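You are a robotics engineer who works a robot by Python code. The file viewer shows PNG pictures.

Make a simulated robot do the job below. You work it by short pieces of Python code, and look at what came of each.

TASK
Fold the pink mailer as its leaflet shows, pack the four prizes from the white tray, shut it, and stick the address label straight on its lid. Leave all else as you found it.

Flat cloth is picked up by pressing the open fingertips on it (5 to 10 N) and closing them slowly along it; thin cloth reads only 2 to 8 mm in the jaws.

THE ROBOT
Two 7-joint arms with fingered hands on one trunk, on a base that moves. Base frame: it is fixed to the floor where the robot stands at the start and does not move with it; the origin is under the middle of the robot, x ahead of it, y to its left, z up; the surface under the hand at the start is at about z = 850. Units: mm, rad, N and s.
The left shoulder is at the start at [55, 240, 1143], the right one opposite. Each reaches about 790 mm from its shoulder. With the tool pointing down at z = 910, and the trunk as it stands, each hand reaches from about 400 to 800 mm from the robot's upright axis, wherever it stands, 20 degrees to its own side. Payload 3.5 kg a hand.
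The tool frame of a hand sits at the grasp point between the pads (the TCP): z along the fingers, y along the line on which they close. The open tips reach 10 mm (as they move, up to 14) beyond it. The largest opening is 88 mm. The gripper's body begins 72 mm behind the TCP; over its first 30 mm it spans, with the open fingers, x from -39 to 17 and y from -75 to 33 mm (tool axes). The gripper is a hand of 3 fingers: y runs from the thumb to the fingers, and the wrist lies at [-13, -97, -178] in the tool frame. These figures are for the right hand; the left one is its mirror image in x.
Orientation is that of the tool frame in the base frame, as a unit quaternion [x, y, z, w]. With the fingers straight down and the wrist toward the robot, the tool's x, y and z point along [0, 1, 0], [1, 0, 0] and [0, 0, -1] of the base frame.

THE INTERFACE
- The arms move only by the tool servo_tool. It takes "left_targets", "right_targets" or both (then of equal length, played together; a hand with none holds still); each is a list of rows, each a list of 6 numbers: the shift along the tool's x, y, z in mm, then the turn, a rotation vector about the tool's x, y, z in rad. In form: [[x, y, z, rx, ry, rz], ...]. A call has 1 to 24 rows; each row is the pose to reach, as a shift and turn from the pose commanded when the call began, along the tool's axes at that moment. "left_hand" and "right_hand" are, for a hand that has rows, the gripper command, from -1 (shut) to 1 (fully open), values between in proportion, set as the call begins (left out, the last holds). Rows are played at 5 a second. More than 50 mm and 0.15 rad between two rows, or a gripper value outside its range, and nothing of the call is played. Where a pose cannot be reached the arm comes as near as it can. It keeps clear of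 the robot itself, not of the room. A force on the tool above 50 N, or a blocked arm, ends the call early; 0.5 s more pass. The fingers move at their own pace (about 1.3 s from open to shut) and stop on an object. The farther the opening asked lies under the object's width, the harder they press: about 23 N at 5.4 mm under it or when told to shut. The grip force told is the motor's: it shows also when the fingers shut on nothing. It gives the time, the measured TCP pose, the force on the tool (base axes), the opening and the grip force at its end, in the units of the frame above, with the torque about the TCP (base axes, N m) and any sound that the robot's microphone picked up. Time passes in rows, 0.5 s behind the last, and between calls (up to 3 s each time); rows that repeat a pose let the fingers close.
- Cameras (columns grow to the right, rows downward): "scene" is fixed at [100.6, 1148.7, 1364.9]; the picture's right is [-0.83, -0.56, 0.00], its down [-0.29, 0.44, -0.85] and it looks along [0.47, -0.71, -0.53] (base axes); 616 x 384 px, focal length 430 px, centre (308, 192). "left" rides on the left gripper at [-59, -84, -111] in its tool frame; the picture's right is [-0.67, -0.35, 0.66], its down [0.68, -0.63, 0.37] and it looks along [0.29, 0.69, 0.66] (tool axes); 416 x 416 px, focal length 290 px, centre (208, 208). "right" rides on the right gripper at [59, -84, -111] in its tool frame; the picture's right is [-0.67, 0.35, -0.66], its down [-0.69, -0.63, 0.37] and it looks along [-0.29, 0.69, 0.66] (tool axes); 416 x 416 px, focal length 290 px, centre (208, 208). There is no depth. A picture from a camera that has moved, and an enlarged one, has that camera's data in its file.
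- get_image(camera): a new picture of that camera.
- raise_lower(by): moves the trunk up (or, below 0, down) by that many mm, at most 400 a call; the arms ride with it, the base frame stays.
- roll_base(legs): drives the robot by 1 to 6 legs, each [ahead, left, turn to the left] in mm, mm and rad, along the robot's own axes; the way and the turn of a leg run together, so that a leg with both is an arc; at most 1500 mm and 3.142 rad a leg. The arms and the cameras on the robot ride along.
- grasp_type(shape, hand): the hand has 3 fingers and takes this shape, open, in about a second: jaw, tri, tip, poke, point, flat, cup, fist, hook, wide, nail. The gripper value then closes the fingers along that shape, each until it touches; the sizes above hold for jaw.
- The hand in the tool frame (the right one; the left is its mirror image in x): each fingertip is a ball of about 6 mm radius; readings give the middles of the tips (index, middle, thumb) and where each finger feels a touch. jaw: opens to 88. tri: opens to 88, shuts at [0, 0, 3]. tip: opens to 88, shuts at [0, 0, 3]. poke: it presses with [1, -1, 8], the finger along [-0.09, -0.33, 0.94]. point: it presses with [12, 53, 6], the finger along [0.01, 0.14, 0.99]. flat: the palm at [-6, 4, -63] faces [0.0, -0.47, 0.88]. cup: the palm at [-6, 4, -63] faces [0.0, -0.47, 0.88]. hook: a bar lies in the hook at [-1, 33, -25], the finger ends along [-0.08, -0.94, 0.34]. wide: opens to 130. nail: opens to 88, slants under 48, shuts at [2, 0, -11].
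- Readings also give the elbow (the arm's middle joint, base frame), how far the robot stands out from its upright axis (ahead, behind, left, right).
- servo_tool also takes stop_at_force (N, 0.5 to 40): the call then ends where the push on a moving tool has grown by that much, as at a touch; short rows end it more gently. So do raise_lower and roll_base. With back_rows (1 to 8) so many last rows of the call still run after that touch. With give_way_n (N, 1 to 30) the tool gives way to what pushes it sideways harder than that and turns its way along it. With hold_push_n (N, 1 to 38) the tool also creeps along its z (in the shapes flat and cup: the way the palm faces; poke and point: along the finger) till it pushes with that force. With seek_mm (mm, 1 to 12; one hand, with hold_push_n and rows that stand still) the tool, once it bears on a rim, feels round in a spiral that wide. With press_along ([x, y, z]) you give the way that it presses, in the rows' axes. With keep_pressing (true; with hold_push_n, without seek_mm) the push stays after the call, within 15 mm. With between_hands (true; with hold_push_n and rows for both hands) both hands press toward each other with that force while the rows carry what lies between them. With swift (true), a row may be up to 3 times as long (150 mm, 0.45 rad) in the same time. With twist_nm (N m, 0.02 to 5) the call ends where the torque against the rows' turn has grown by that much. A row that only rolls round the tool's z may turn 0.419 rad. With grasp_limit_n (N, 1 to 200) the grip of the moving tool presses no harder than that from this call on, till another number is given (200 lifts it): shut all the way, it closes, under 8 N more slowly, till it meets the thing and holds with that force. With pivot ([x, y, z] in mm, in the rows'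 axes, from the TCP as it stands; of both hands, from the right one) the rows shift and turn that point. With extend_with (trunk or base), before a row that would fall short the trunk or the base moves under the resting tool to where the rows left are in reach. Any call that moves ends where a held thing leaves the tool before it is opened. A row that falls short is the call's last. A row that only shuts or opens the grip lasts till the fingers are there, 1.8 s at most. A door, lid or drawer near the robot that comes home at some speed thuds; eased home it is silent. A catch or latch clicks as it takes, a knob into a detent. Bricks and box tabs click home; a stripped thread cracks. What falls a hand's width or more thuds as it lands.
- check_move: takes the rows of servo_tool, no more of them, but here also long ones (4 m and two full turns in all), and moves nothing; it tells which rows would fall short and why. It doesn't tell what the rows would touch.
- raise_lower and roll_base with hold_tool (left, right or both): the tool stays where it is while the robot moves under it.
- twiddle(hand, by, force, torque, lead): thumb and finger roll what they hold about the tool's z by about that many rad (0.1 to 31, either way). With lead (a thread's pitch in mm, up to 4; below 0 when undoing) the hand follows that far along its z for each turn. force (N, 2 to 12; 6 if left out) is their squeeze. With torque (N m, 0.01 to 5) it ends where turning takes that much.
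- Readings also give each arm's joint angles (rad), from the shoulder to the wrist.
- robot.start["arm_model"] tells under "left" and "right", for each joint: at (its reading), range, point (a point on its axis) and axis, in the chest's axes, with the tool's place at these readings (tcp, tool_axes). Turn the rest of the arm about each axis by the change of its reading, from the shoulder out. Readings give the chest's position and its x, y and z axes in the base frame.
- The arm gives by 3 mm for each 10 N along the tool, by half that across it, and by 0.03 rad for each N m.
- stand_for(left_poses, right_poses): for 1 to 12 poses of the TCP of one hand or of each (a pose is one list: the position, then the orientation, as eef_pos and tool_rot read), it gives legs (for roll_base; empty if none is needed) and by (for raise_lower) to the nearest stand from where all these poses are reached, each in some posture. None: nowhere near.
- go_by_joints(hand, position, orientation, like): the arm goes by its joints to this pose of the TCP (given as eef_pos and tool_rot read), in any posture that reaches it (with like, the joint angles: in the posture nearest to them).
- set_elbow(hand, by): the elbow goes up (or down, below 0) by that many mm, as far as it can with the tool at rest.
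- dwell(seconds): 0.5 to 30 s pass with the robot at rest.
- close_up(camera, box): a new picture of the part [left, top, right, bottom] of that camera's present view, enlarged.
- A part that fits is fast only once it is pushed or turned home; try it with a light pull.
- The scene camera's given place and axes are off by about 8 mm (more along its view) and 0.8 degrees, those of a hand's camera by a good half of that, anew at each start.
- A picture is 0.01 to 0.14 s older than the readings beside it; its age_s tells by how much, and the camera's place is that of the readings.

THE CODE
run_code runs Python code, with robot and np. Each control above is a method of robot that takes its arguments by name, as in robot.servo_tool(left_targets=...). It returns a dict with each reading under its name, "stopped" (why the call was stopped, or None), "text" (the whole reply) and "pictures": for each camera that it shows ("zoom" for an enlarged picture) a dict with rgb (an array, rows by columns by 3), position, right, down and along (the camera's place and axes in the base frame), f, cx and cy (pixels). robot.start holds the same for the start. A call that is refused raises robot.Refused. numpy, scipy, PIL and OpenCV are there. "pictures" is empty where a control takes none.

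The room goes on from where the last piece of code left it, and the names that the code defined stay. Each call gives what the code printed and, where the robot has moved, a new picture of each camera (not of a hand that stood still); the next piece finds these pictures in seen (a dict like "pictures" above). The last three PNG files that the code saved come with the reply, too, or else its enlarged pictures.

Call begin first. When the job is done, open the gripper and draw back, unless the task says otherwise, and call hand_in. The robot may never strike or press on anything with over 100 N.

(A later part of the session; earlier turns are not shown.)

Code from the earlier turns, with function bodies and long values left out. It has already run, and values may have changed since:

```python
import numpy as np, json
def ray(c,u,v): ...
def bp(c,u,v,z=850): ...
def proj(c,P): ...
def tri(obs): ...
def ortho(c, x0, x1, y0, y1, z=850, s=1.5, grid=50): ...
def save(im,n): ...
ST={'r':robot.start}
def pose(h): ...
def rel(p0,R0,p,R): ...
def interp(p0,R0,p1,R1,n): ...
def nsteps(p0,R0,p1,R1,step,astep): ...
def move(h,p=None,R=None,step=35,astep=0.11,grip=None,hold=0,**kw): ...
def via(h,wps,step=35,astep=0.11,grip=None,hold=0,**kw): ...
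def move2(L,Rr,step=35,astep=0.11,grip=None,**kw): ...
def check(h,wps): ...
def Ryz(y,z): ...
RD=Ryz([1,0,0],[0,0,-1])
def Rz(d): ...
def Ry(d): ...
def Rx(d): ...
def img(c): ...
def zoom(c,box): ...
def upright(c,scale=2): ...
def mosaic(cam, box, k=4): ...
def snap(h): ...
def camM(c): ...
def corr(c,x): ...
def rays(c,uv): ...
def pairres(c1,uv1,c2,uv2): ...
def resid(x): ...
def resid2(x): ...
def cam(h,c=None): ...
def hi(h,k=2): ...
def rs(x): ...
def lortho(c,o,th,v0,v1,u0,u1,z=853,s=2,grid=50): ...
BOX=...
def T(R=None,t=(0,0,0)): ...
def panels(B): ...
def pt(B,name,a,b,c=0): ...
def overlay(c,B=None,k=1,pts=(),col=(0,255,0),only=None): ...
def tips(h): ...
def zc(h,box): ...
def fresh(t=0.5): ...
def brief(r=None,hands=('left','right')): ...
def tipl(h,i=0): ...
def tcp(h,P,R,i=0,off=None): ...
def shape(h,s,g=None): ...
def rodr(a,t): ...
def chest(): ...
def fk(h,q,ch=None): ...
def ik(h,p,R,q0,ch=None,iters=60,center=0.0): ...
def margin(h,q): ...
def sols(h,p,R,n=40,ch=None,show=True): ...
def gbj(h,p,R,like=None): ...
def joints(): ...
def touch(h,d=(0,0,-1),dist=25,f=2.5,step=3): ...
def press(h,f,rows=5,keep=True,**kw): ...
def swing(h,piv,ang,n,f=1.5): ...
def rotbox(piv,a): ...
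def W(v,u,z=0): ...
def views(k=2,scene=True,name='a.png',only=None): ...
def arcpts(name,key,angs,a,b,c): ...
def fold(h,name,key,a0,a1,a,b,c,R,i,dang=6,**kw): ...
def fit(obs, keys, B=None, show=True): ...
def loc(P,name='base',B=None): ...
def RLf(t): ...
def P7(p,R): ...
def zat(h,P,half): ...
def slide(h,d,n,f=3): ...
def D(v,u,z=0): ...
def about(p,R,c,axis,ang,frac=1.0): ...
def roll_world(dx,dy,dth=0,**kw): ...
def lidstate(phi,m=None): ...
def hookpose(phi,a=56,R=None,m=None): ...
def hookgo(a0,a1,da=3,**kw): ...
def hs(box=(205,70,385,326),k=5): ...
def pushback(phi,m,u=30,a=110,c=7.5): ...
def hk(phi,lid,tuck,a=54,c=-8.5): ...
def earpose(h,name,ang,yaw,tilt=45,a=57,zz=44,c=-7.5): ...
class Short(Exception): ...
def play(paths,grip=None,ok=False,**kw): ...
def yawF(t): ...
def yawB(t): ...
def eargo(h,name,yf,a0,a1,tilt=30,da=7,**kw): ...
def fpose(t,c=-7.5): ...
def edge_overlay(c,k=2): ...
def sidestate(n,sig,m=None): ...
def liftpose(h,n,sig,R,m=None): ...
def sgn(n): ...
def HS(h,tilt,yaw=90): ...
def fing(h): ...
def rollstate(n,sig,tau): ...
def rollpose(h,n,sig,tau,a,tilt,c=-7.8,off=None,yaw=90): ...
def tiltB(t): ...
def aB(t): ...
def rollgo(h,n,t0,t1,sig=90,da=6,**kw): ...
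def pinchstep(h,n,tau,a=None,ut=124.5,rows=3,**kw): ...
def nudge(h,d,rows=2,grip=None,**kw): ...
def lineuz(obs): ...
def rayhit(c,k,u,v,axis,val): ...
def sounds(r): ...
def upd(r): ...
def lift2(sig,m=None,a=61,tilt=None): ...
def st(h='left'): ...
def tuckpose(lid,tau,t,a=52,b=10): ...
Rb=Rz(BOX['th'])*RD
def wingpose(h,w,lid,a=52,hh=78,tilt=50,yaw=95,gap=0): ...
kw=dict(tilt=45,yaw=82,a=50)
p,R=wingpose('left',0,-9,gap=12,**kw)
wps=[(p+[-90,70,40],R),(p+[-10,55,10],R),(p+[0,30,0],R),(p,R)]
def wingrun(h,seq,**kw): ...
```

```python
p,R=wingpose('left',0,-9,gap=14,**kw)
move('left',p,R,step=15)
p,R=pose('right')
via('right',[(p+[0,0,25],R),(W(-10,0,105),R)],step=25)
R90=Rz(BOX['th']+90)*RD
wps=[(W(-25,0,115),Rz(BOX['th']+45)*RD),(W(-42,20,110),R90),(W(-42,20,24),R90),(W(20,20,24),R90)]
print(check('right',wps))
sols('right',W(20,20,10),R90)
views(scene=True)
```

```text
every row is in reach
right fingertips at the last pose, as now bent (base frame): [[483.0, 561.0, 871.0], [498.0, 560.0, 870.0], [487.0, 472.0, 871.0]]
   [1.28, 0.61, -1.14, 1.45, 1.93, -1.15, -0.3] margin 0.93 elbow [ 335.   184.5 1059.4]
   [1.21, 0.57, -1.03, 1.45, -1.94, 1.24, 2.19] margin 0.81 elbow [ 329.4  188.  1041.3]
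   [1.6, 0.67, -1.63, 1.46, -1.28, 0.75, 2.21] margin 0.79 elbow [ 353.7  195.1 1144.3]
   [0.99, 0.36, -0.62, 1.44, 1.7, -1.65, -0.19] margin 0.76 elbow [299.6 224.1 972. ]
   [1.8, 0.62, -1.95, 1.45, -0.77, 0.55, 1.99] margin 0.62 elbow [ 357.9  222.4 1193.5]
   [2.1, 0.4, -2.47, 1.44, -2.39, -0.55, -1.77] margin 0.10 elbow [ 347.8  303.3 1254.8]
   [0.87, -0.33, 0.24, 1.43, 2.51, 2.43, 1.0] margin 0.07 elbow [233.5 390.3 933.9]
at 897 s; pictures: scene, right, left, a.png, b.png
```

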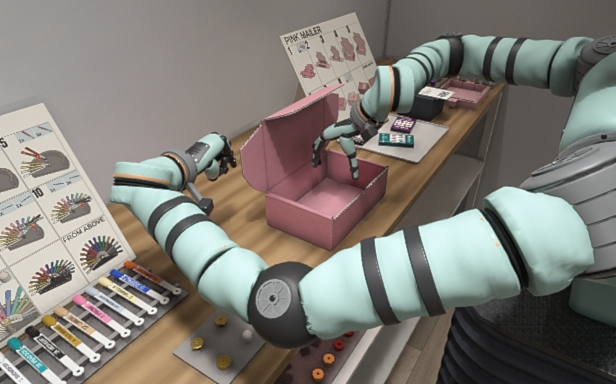

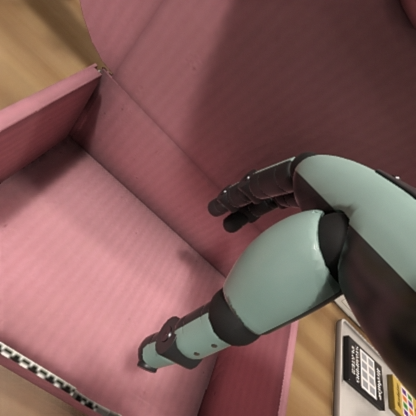

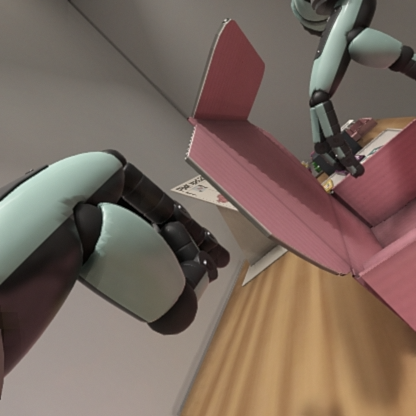

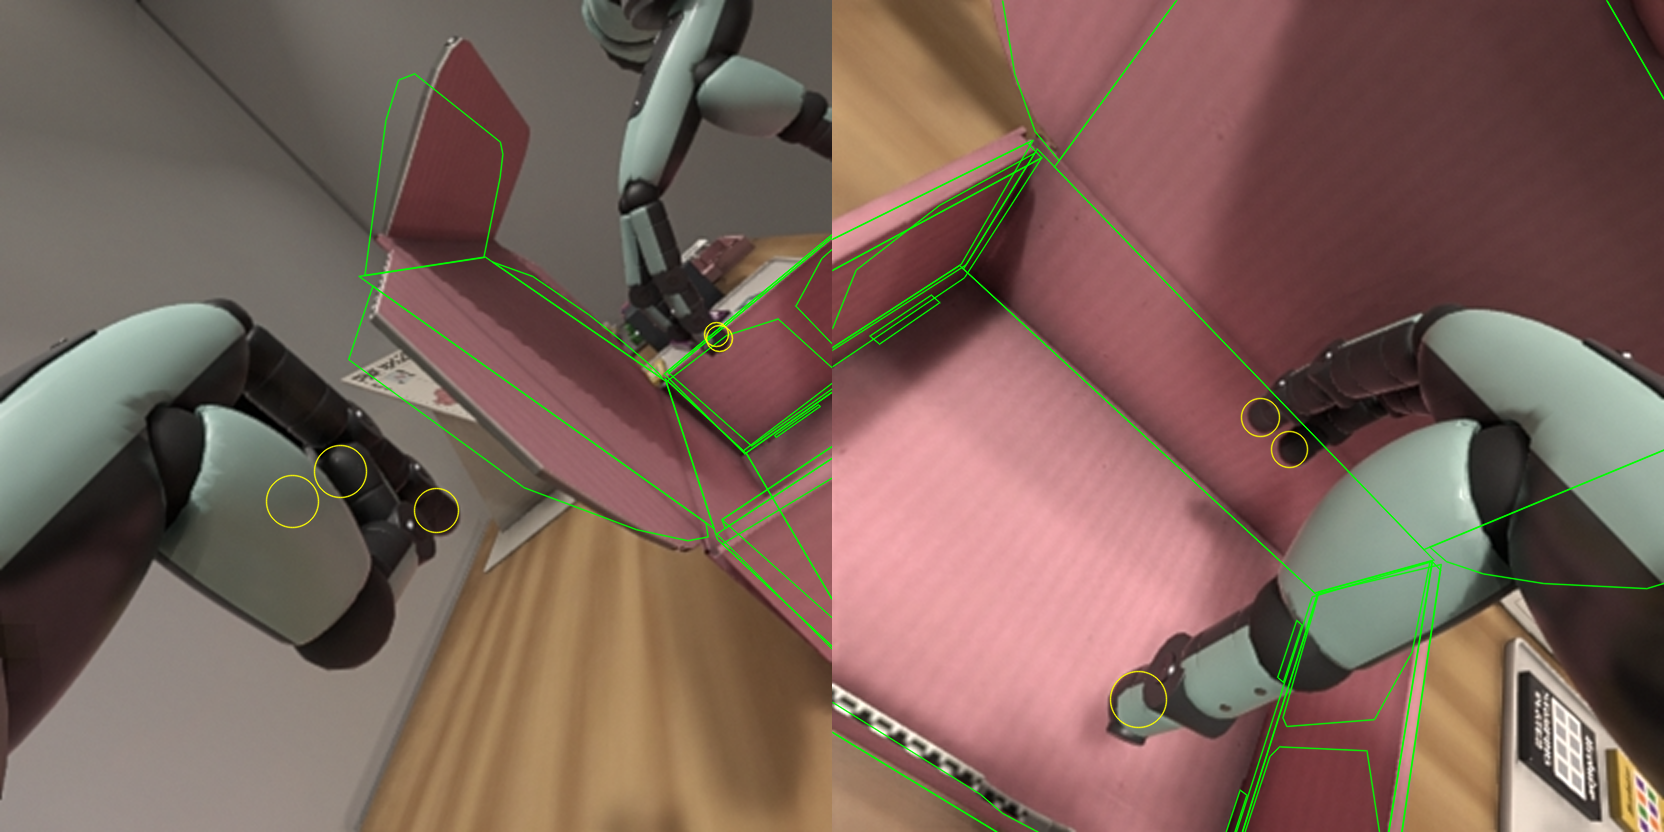

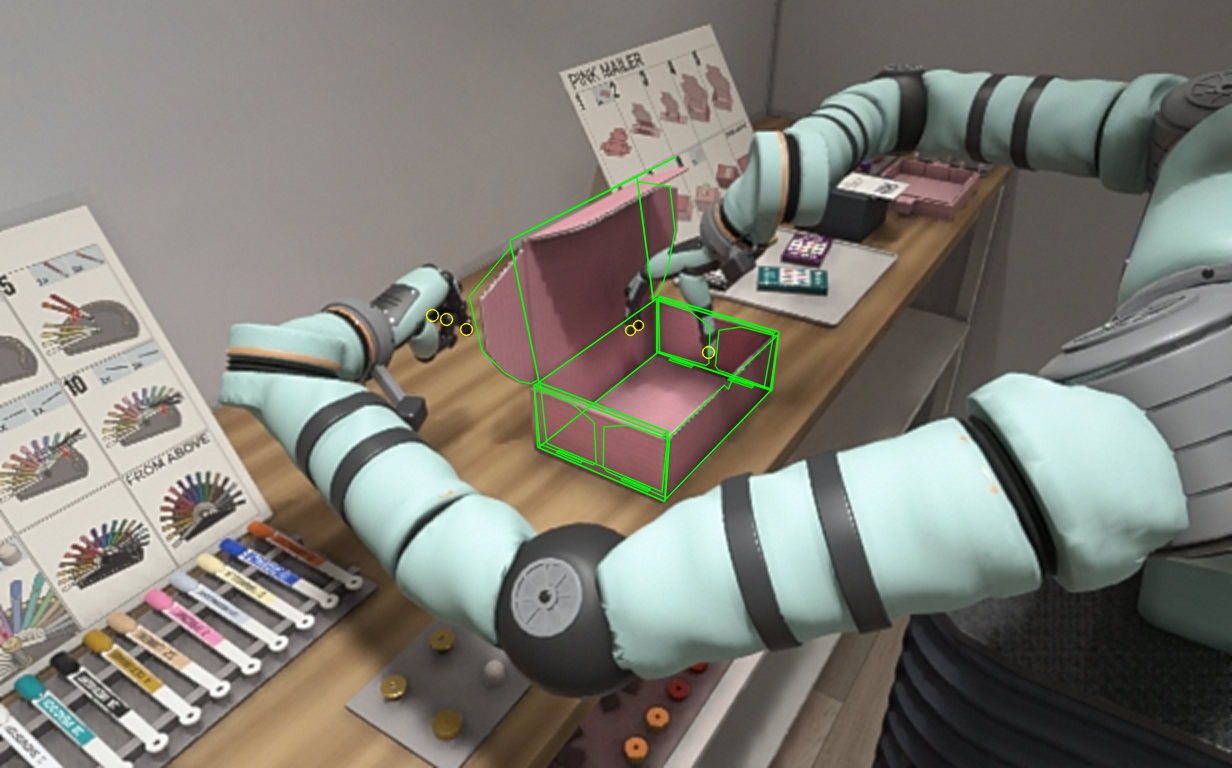

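```python
BOX['lid']=-2;BOX['wingL']=0;BOX['tuck']=70;BOX['back']=87
Rt=Rz(BOX['th'])*Ry(-15)*Rz(90)*RD
wps=[(W(-25,0,115),Rz(BOX['th'])*Ry(-8)*Rz(45)*RD),(W(-28,20,110),Rt)]
via('right',wps)
via('right',[(W(-28,20,24),Rt),(W(-10,20,18),Rt)],step=20,stop_at_force=4)
brief();joints()
views(scene=True)
```

```text
t=905.6 stopped=None
 left: p=[586.7, 655.6, 995.9] y=[0.09, -0.7, 0.71] z=[0.09, -0.7, -0.71] F=[0.7, 0.2, -0.2] gap=0.0 gf=0.1 touch=None
 right: p=[455.5, 516.5, 870.6] y=[0.02, 1.0, 0.0] z=[0.26, -0.0, -0.97] F=[-0.5, -0.9, -0.1] gap=76.7 gf=0.1 touch=None
left [0.998, 0.721, -0.4, 1.066, -1.323, 1.494, 1.372] elbow [291.3, 889.3, 1022.6]
right [1.203, 0.712, -1.138, 1.836, 1.447, -1.054, -0.017] elbow [318.6, 148.6, 1054.7]
at 906 s; pictures: scene, right, a.png, b.png
```

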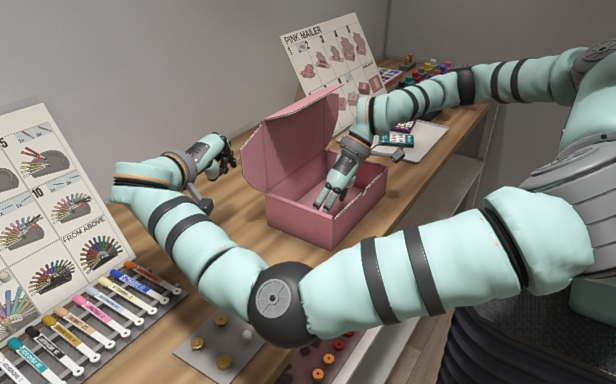

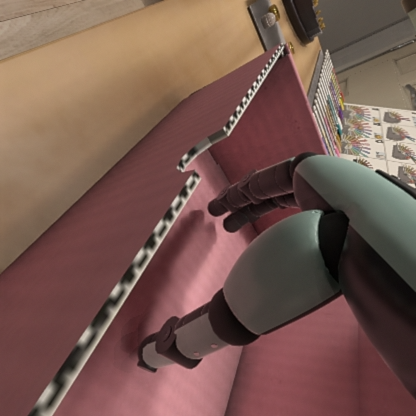

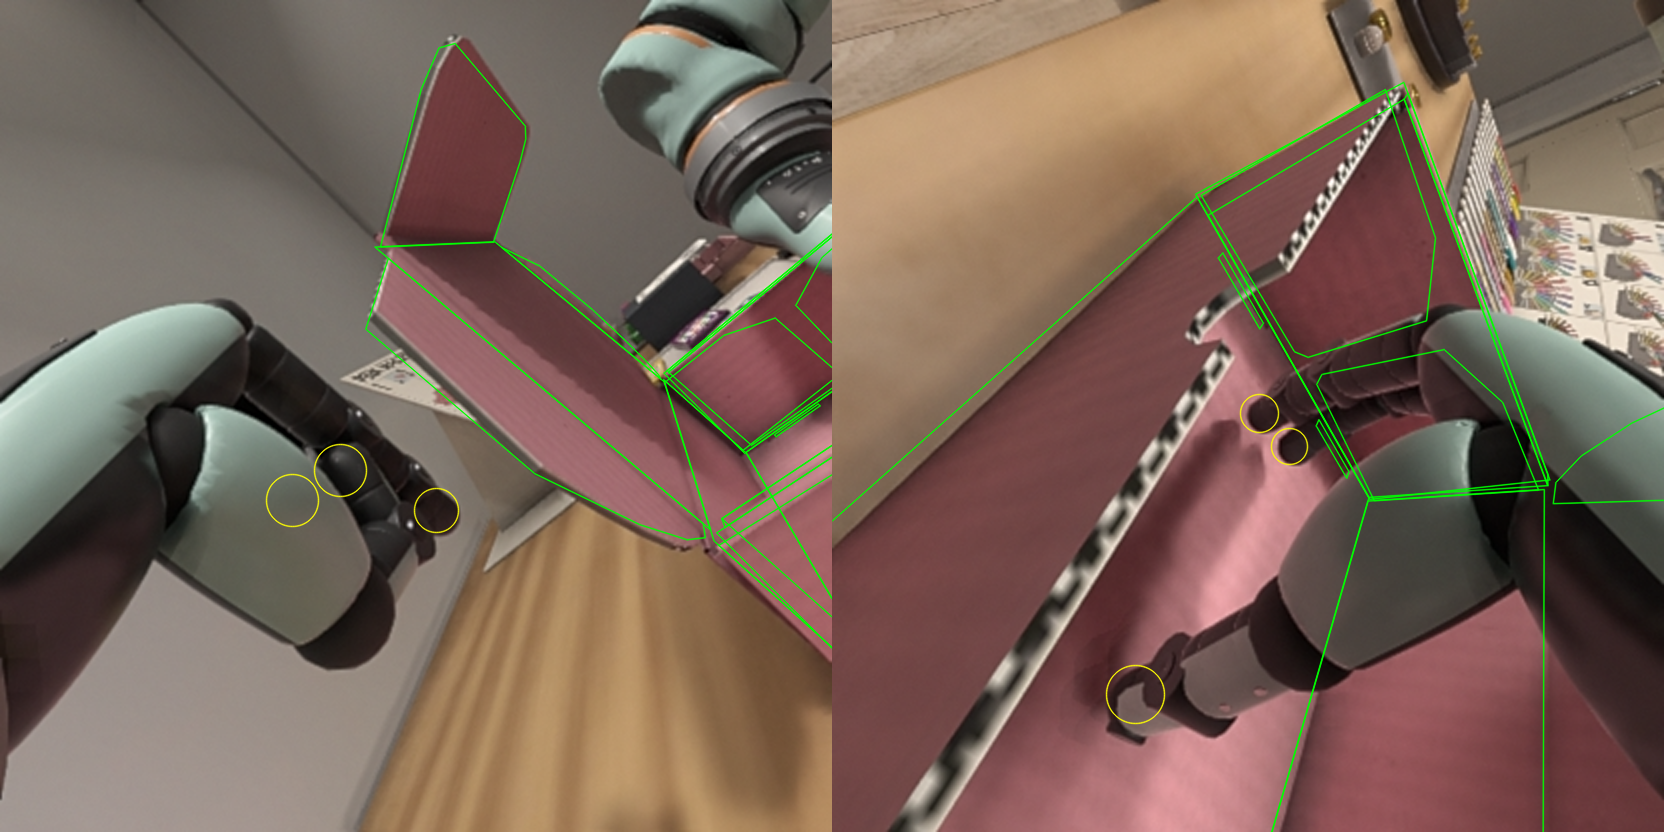

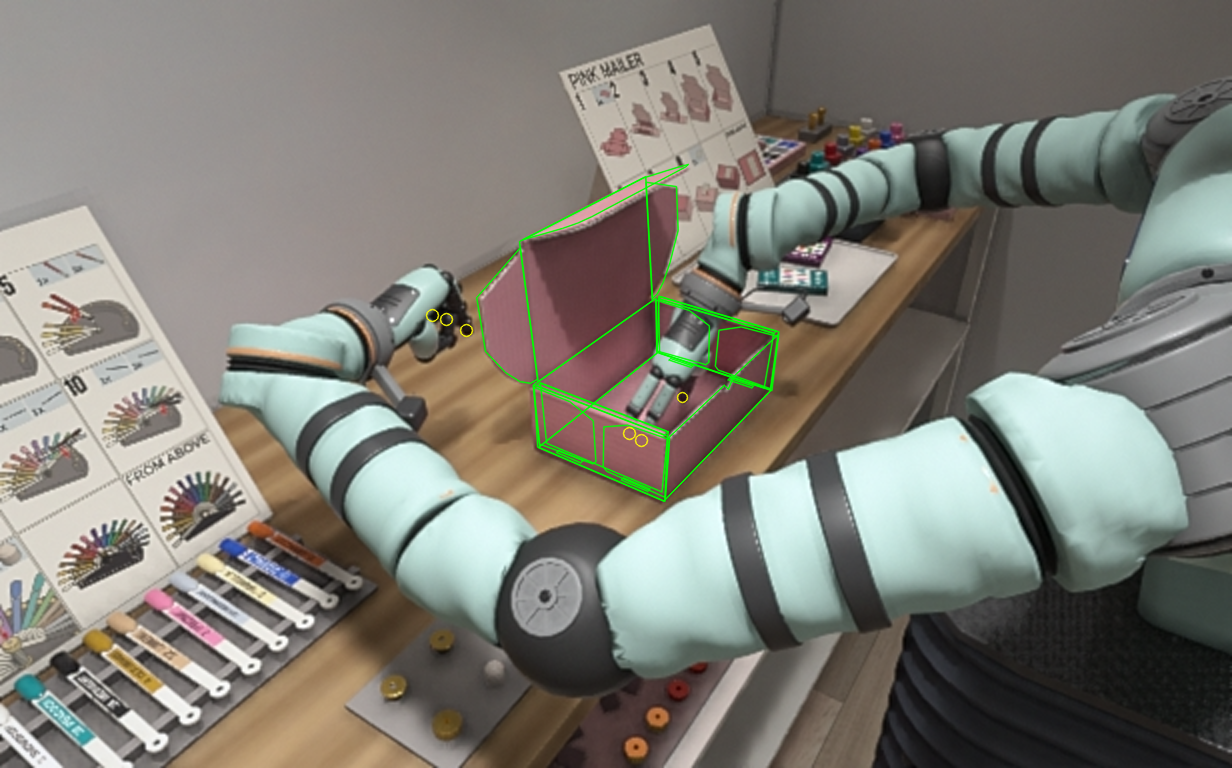

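```python
via('right',[(W(20,20,16),Rt),(W(25,20,15),R90)],step=10,astep=0.05,stop_at_force=4,ok=True)
brief();joints()
c=hs((250,50,410,260),5)
save(np.hstack([c['rgb'],overlay(c)]),'b.png')
views(scene=False)
```

```text
t=908.5 stopped=None
 left: p=[586.8, 655.8, 995.8] y=[0.09, -0.7, 0.71] z=[0.09, -0.7, -0.71] F=[0.0, 0.1, 0.6] gap=0.0 gf=0.2 touch=None
 right: p=[495.5, 517.5, 867.6] y=[0.01, 1.0, 0.0] z=[0.0, -0.0, -1.0] F=[-0.1, -0.5, 0.5] gap=76.7 gf=0.2 touch=None
left [0.998, 0.721, -0.4, 1.068, -1.323, 1.494, 1.372] elbow [291.3, 889.3, 1022.6]
right [1.276, 0.602, -1.107, 1.436, 1.939, -1.18, -0.304] elbow [329.2, 184.0, 1061.6]
at 908 s; pictures: scene, right, b.png, a.png
```

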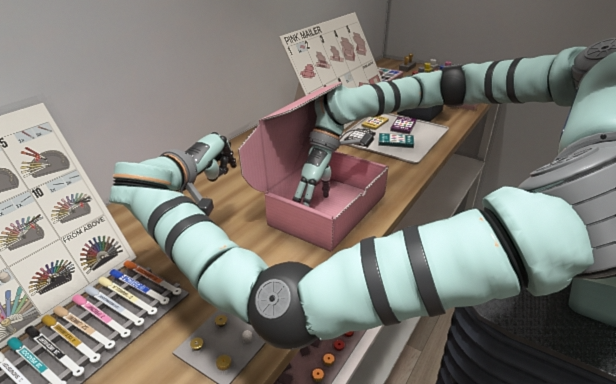

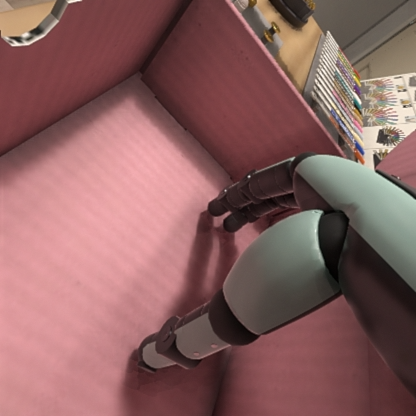

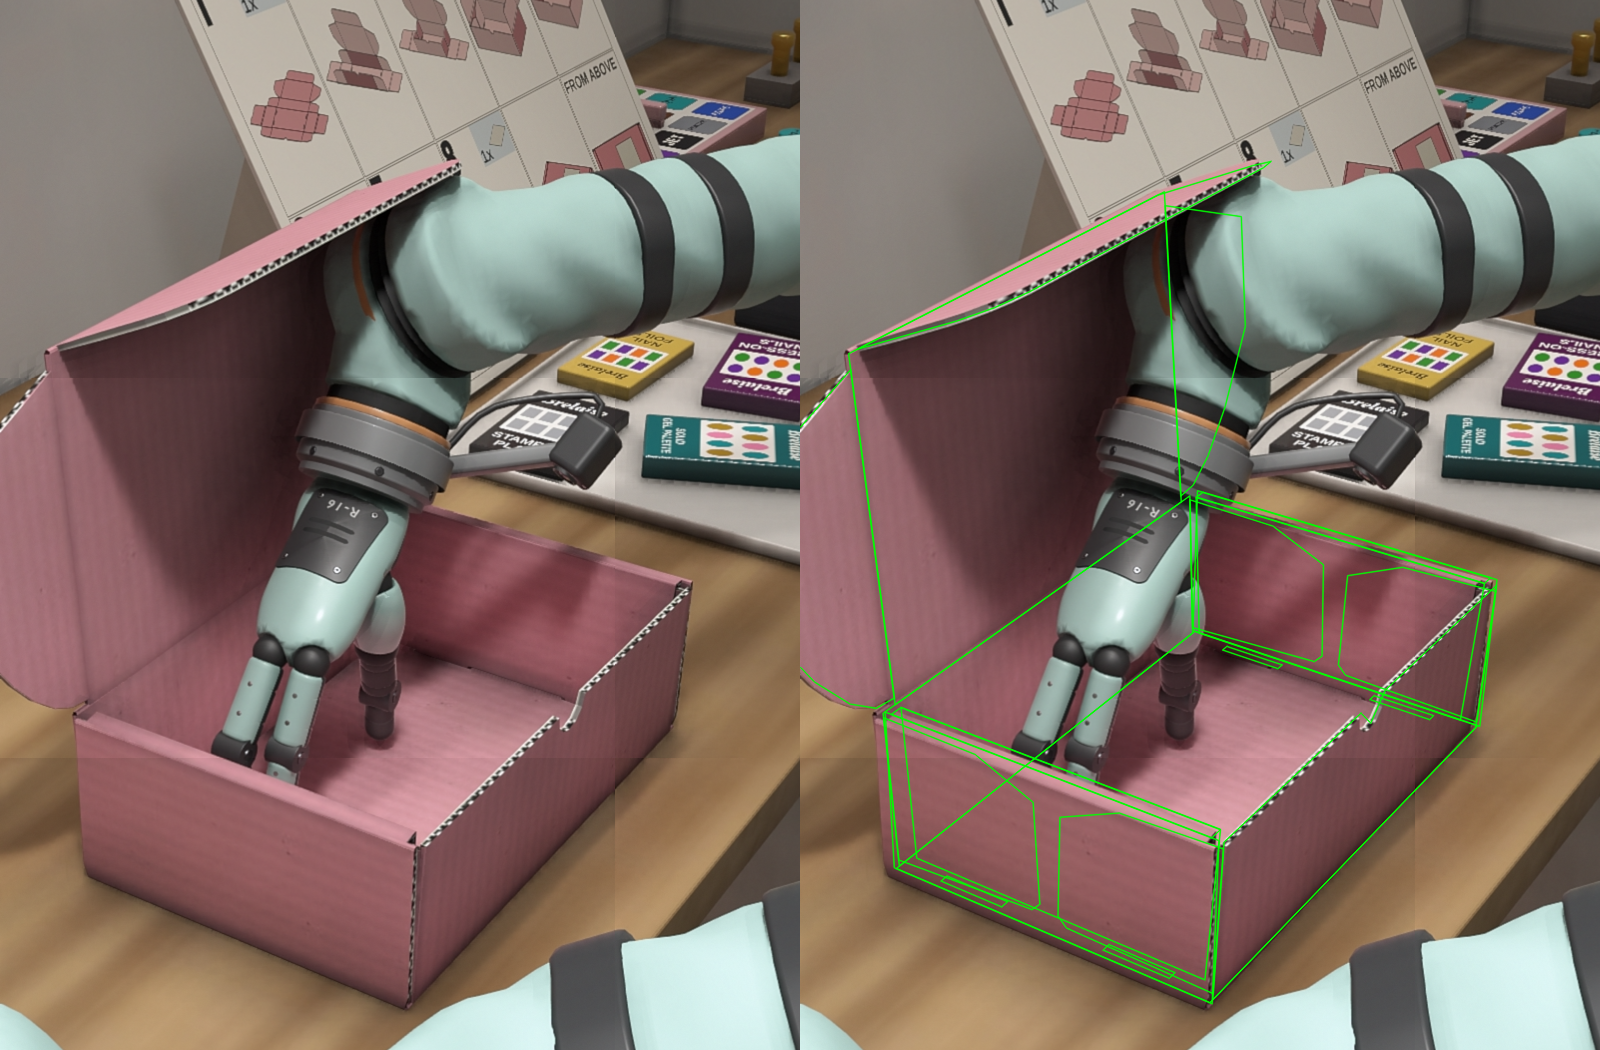

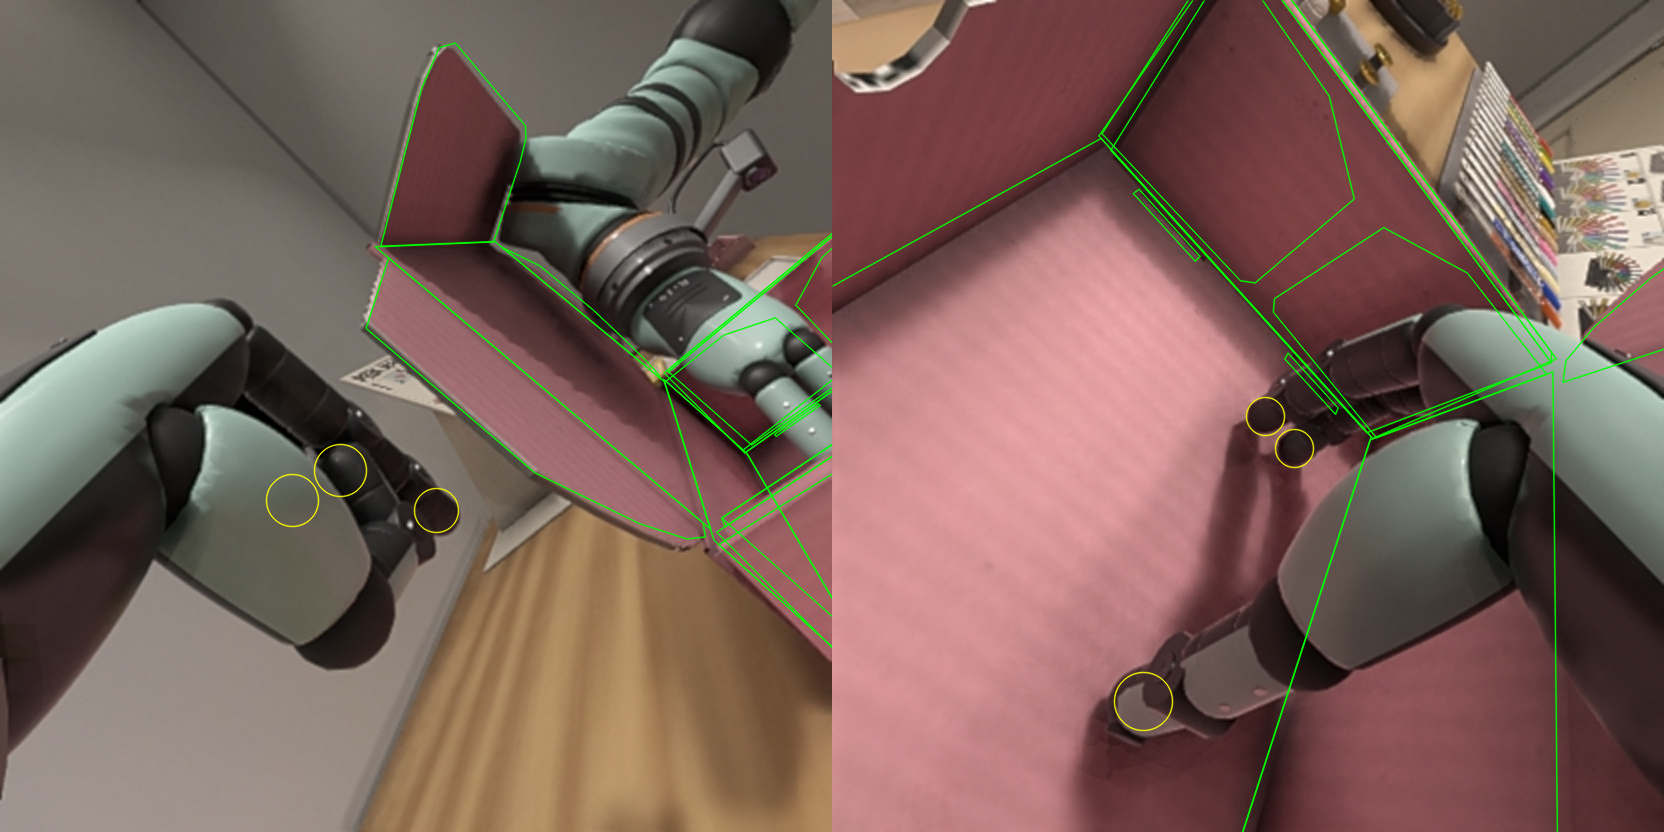

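```python
touch('right'); press('right',18)
def wingrun(h,seq,**kw):
    for w,lid in seq:
        p,R=wingpose(h,w,lid,**kw)
        move(h,p,R,step=6,hold=1)
        F=np.array(ST['r'][h+'_contact_force'])
        print(w,lid,F,ST['r'].get(h+'_touch'),np.round(pose(h)[0]-p,1))
        BOX['lid']=lid; BOX['wingL' if h=='left' else 'wingR']=w
        if np.linalg.norm(F)>9: print('force!'); break
wingrun('left',[(-8,-3),(10,-3),(25,-3),(40,-3),(55,-3)],**kw)
views(scene=True)
```

```text
touch right [491.9 561.2 859.8] [0.6, 0.8, 0.3] None
-8 -3 [0.4 0.3 0.4] None [1.1 0.  1.3]
10 -3 [0.6 1.  0.4] [[-6.4, 7.7, -31.9], None, None] [-0.6 -0.9 -0.5]
25 -3 [ 1.9  0.2 -0.7] [[-10.0, 16.3, -29.0], None, None] [-0.6  1.1  0.2]
40 -3 [ 3.6  0.5 -0.1] [[-5.6, 1.7, 7.5], None, None] [-0.2  0.3 -0.6]
55 -3 [ 2.1  1.3 -0.5] [[-3.8, 3.1, 9.1], None, None] [ 0.3 -1.1 -0.4]
at 917 s; pictures: scene, right, left, a.png, b.png
```

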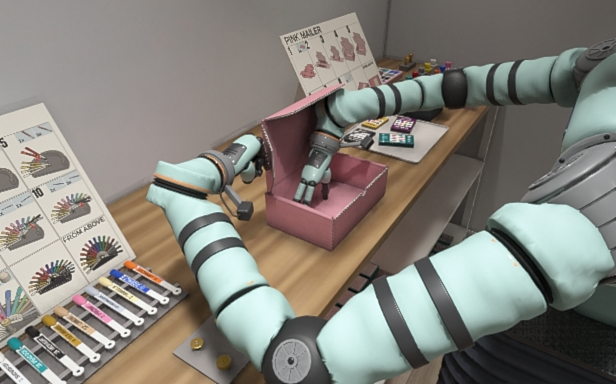

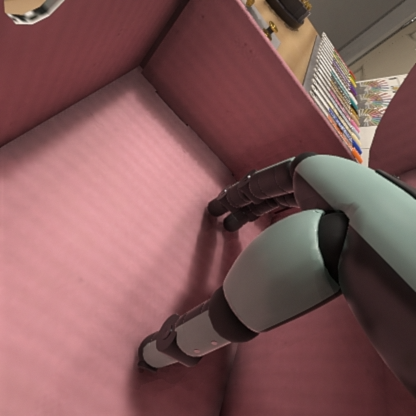

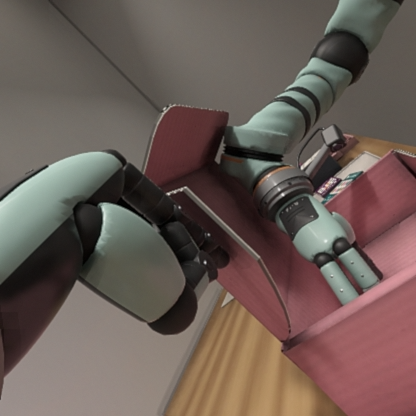

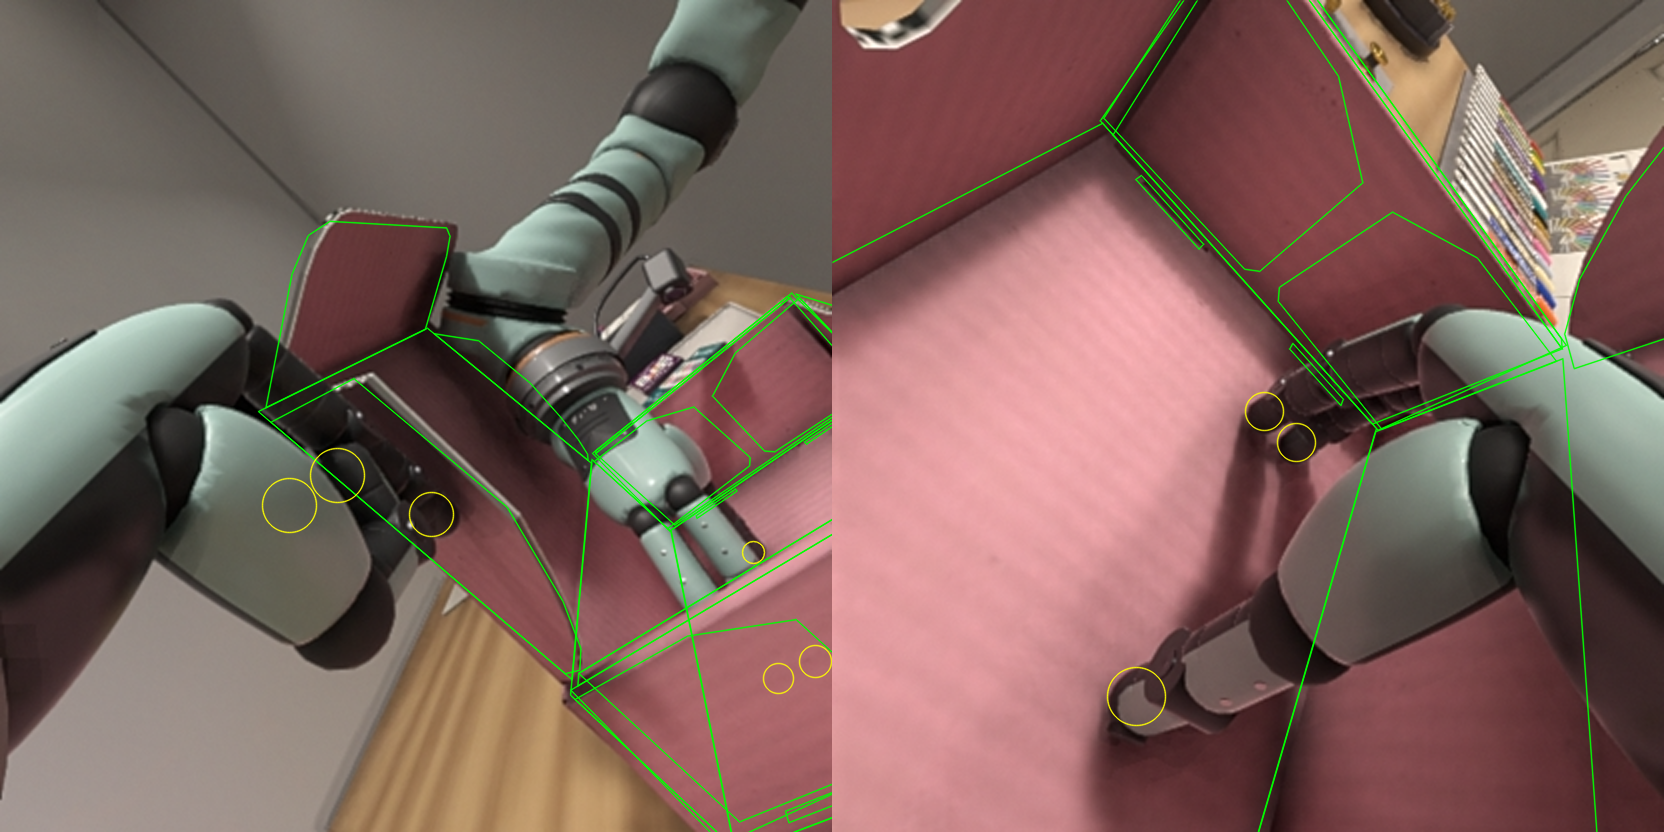

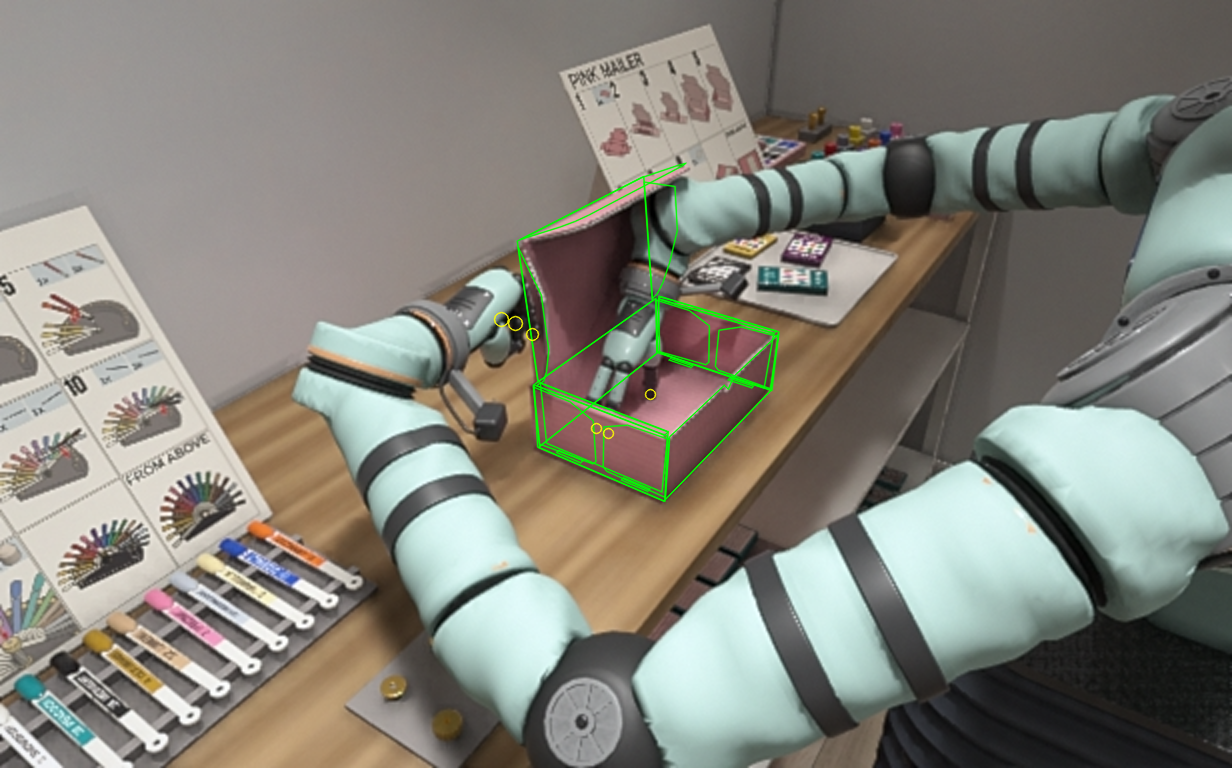

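```python
joints()
wingrun('left',[(70,-2)],tilt=50,yaw=80,a=50,hh=77)
wingrun('left',[(85,-2)],tilt=55,yaw=76,a=50,hh=76)
wingrun('left',[(98,-2),(110,-2),(120,-2)],tilt=58,yaw=72,a=50,hh=75)
joints()
views(scene=True)
```

```text
left [0.803, 0.803, -0.337, 1.48, -1.311, 1.316, 1.62] elbow [245.8, 924.0, 995.5]
right [1.255, 0.595, -1.094, 1.421, 1.932, -1.161, -0.335] elbow [331.4, 187.8, 1059.7]
70 -2 [ 1.3  1.2 -0.5] [[-4.0, 5.0, 9.1], None, None] [-0.5  1.3 -0.4]
85 -2 [1.4 1.8 0. ] [[-3.4, 6.4, 9.6], None, None] [-0.9  0.8 -0. ]
98 -2 [0.5 3.  0.2] [[-3.3, 7.5, 10.4], None, None] [ 0.9 -1.   0.7]
110 -2 [-0.4  1.   0.7] [[-3.6, 5.0, 9.0], None, None] [-0.6  0.9 -0.5]
120 -2 [-0.7  3.  -1. ] [[3.1, 5.8, 8.0], None, None] [-0.4 -0.5  0.6]
left [0.6, 0.611, -0.241, 1.702, -1.326, 0.962, 1.749] elbow [202.8, 891.3, 930.2]
right [1.255, 0.593, -1.094, 1.417, 1.932, -1.161, -0.337] elbow [331.4, 187.8, 1059.7]
at 923 s; pictures: scene, left, a.png, b.png
```

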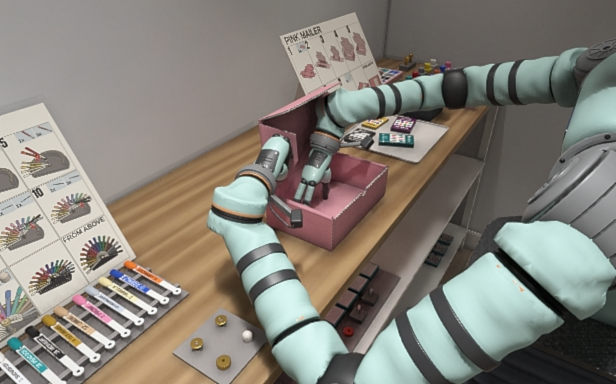

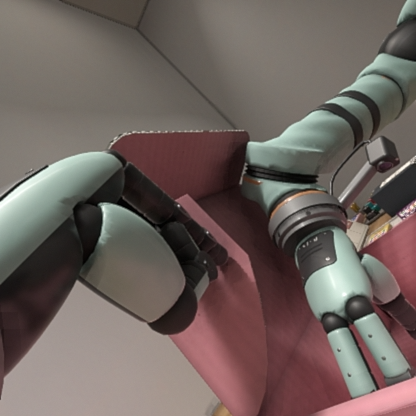

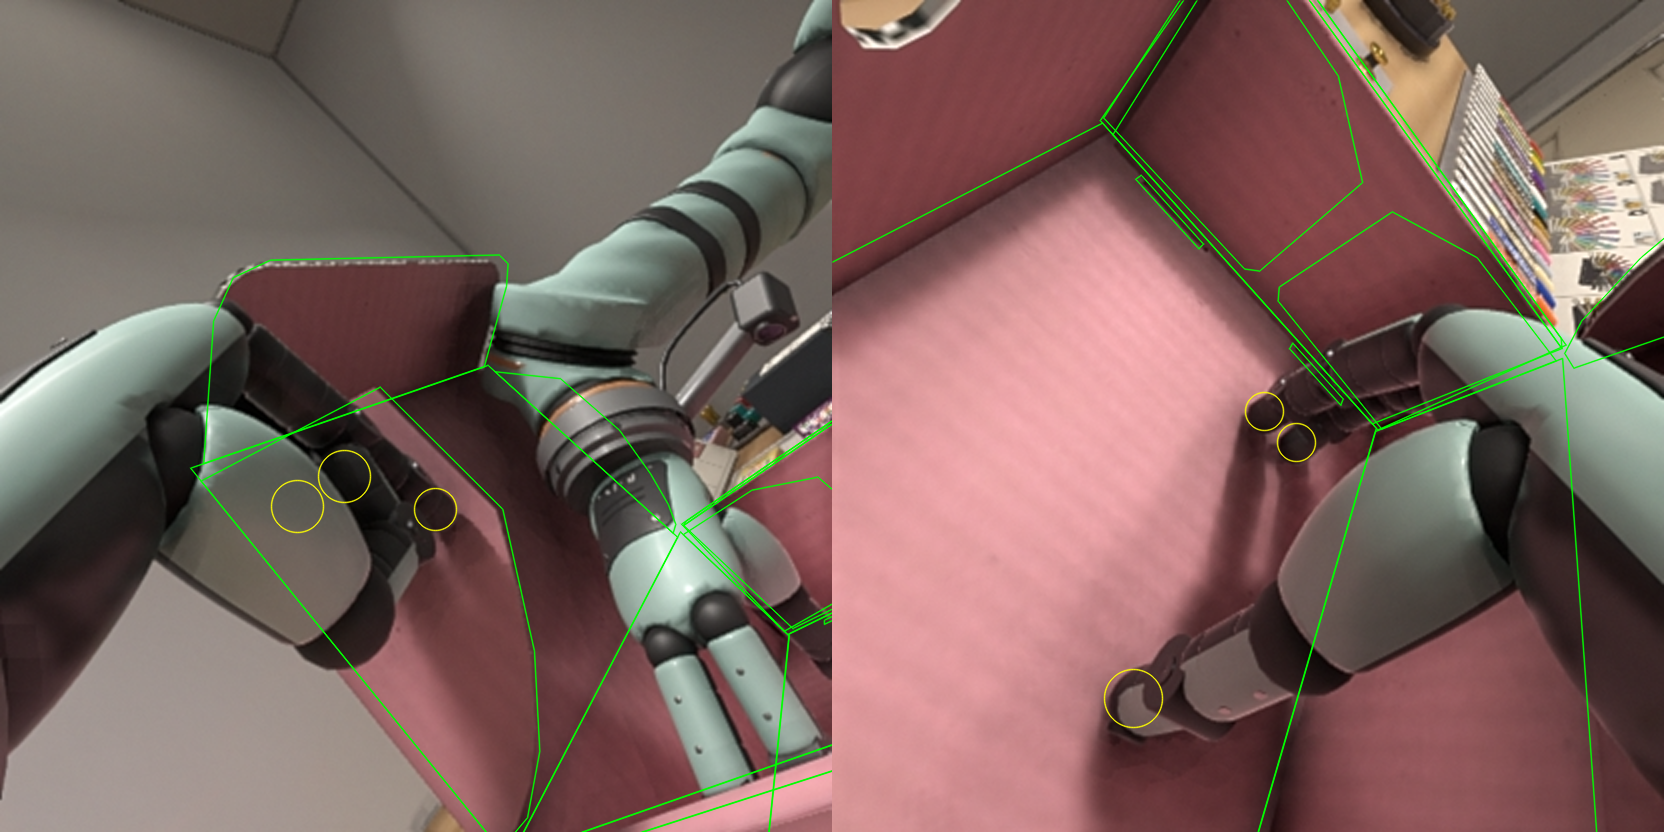

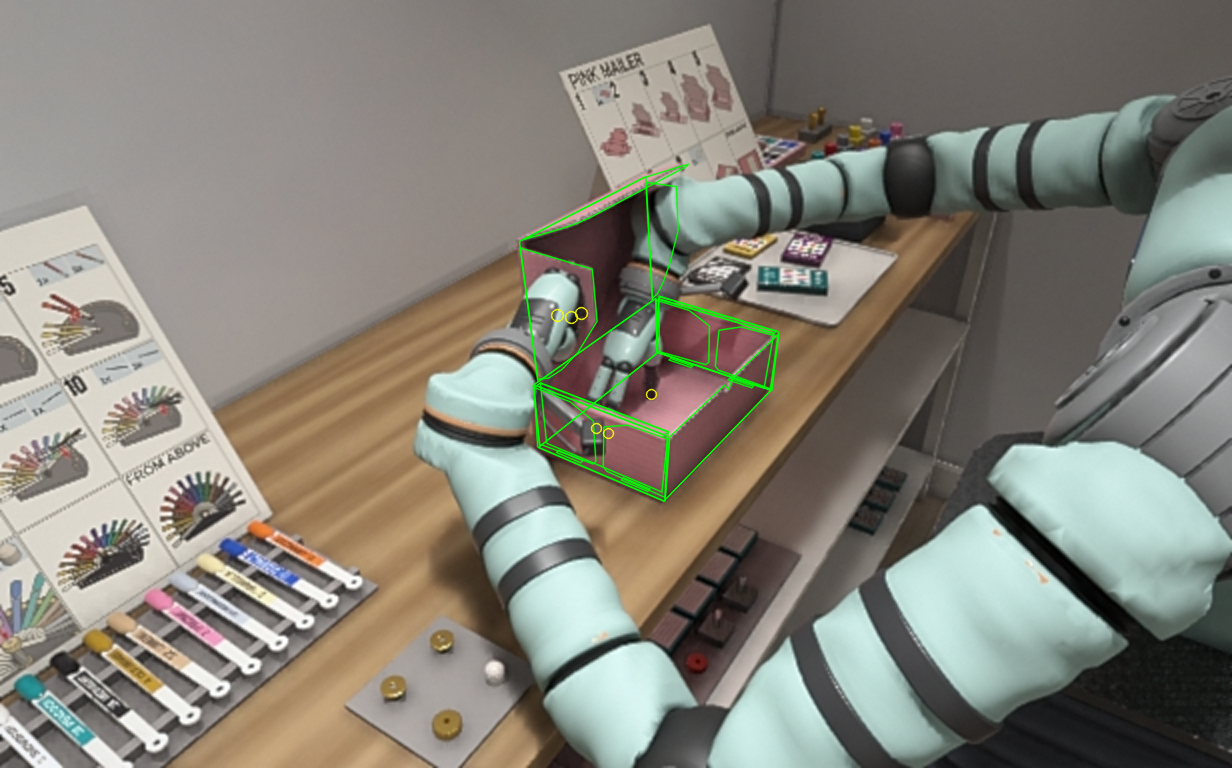

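```python
wingrun('left',[(125,-2)],tilt=56,yaw=72,a=50,hh=75)
via('left',[wingpose('left',w,-2,tilt=50,yaw=76,a=50,hh=75) for w in (105,85,60)],step=12)
upd(robot.set_elbow(hand='left',by=90))
BOX['wingL']=92
joints()
c=hs((220,50,410,260),5)
save(overlay(c),'b.png')
views(scene=False)
```

```text
125 -2 [-0.6  1.7  0.2] [[2.4, 5.7, 8.5], None, None] [ 1.7 -0.7  1. ]
left [0.887, 1.096, -0.766, 1.613, -0.576, 0.864, 1.37] elbow [229.4, 974.5, 1059.9]
right [1.258, 0.595, -1.096, 1.421, 1.932, -1.164, -0.332] elbow [331.4, 187.8, 1059.7]
at 926 s; pictures: scene, left, b.png, a.png
```

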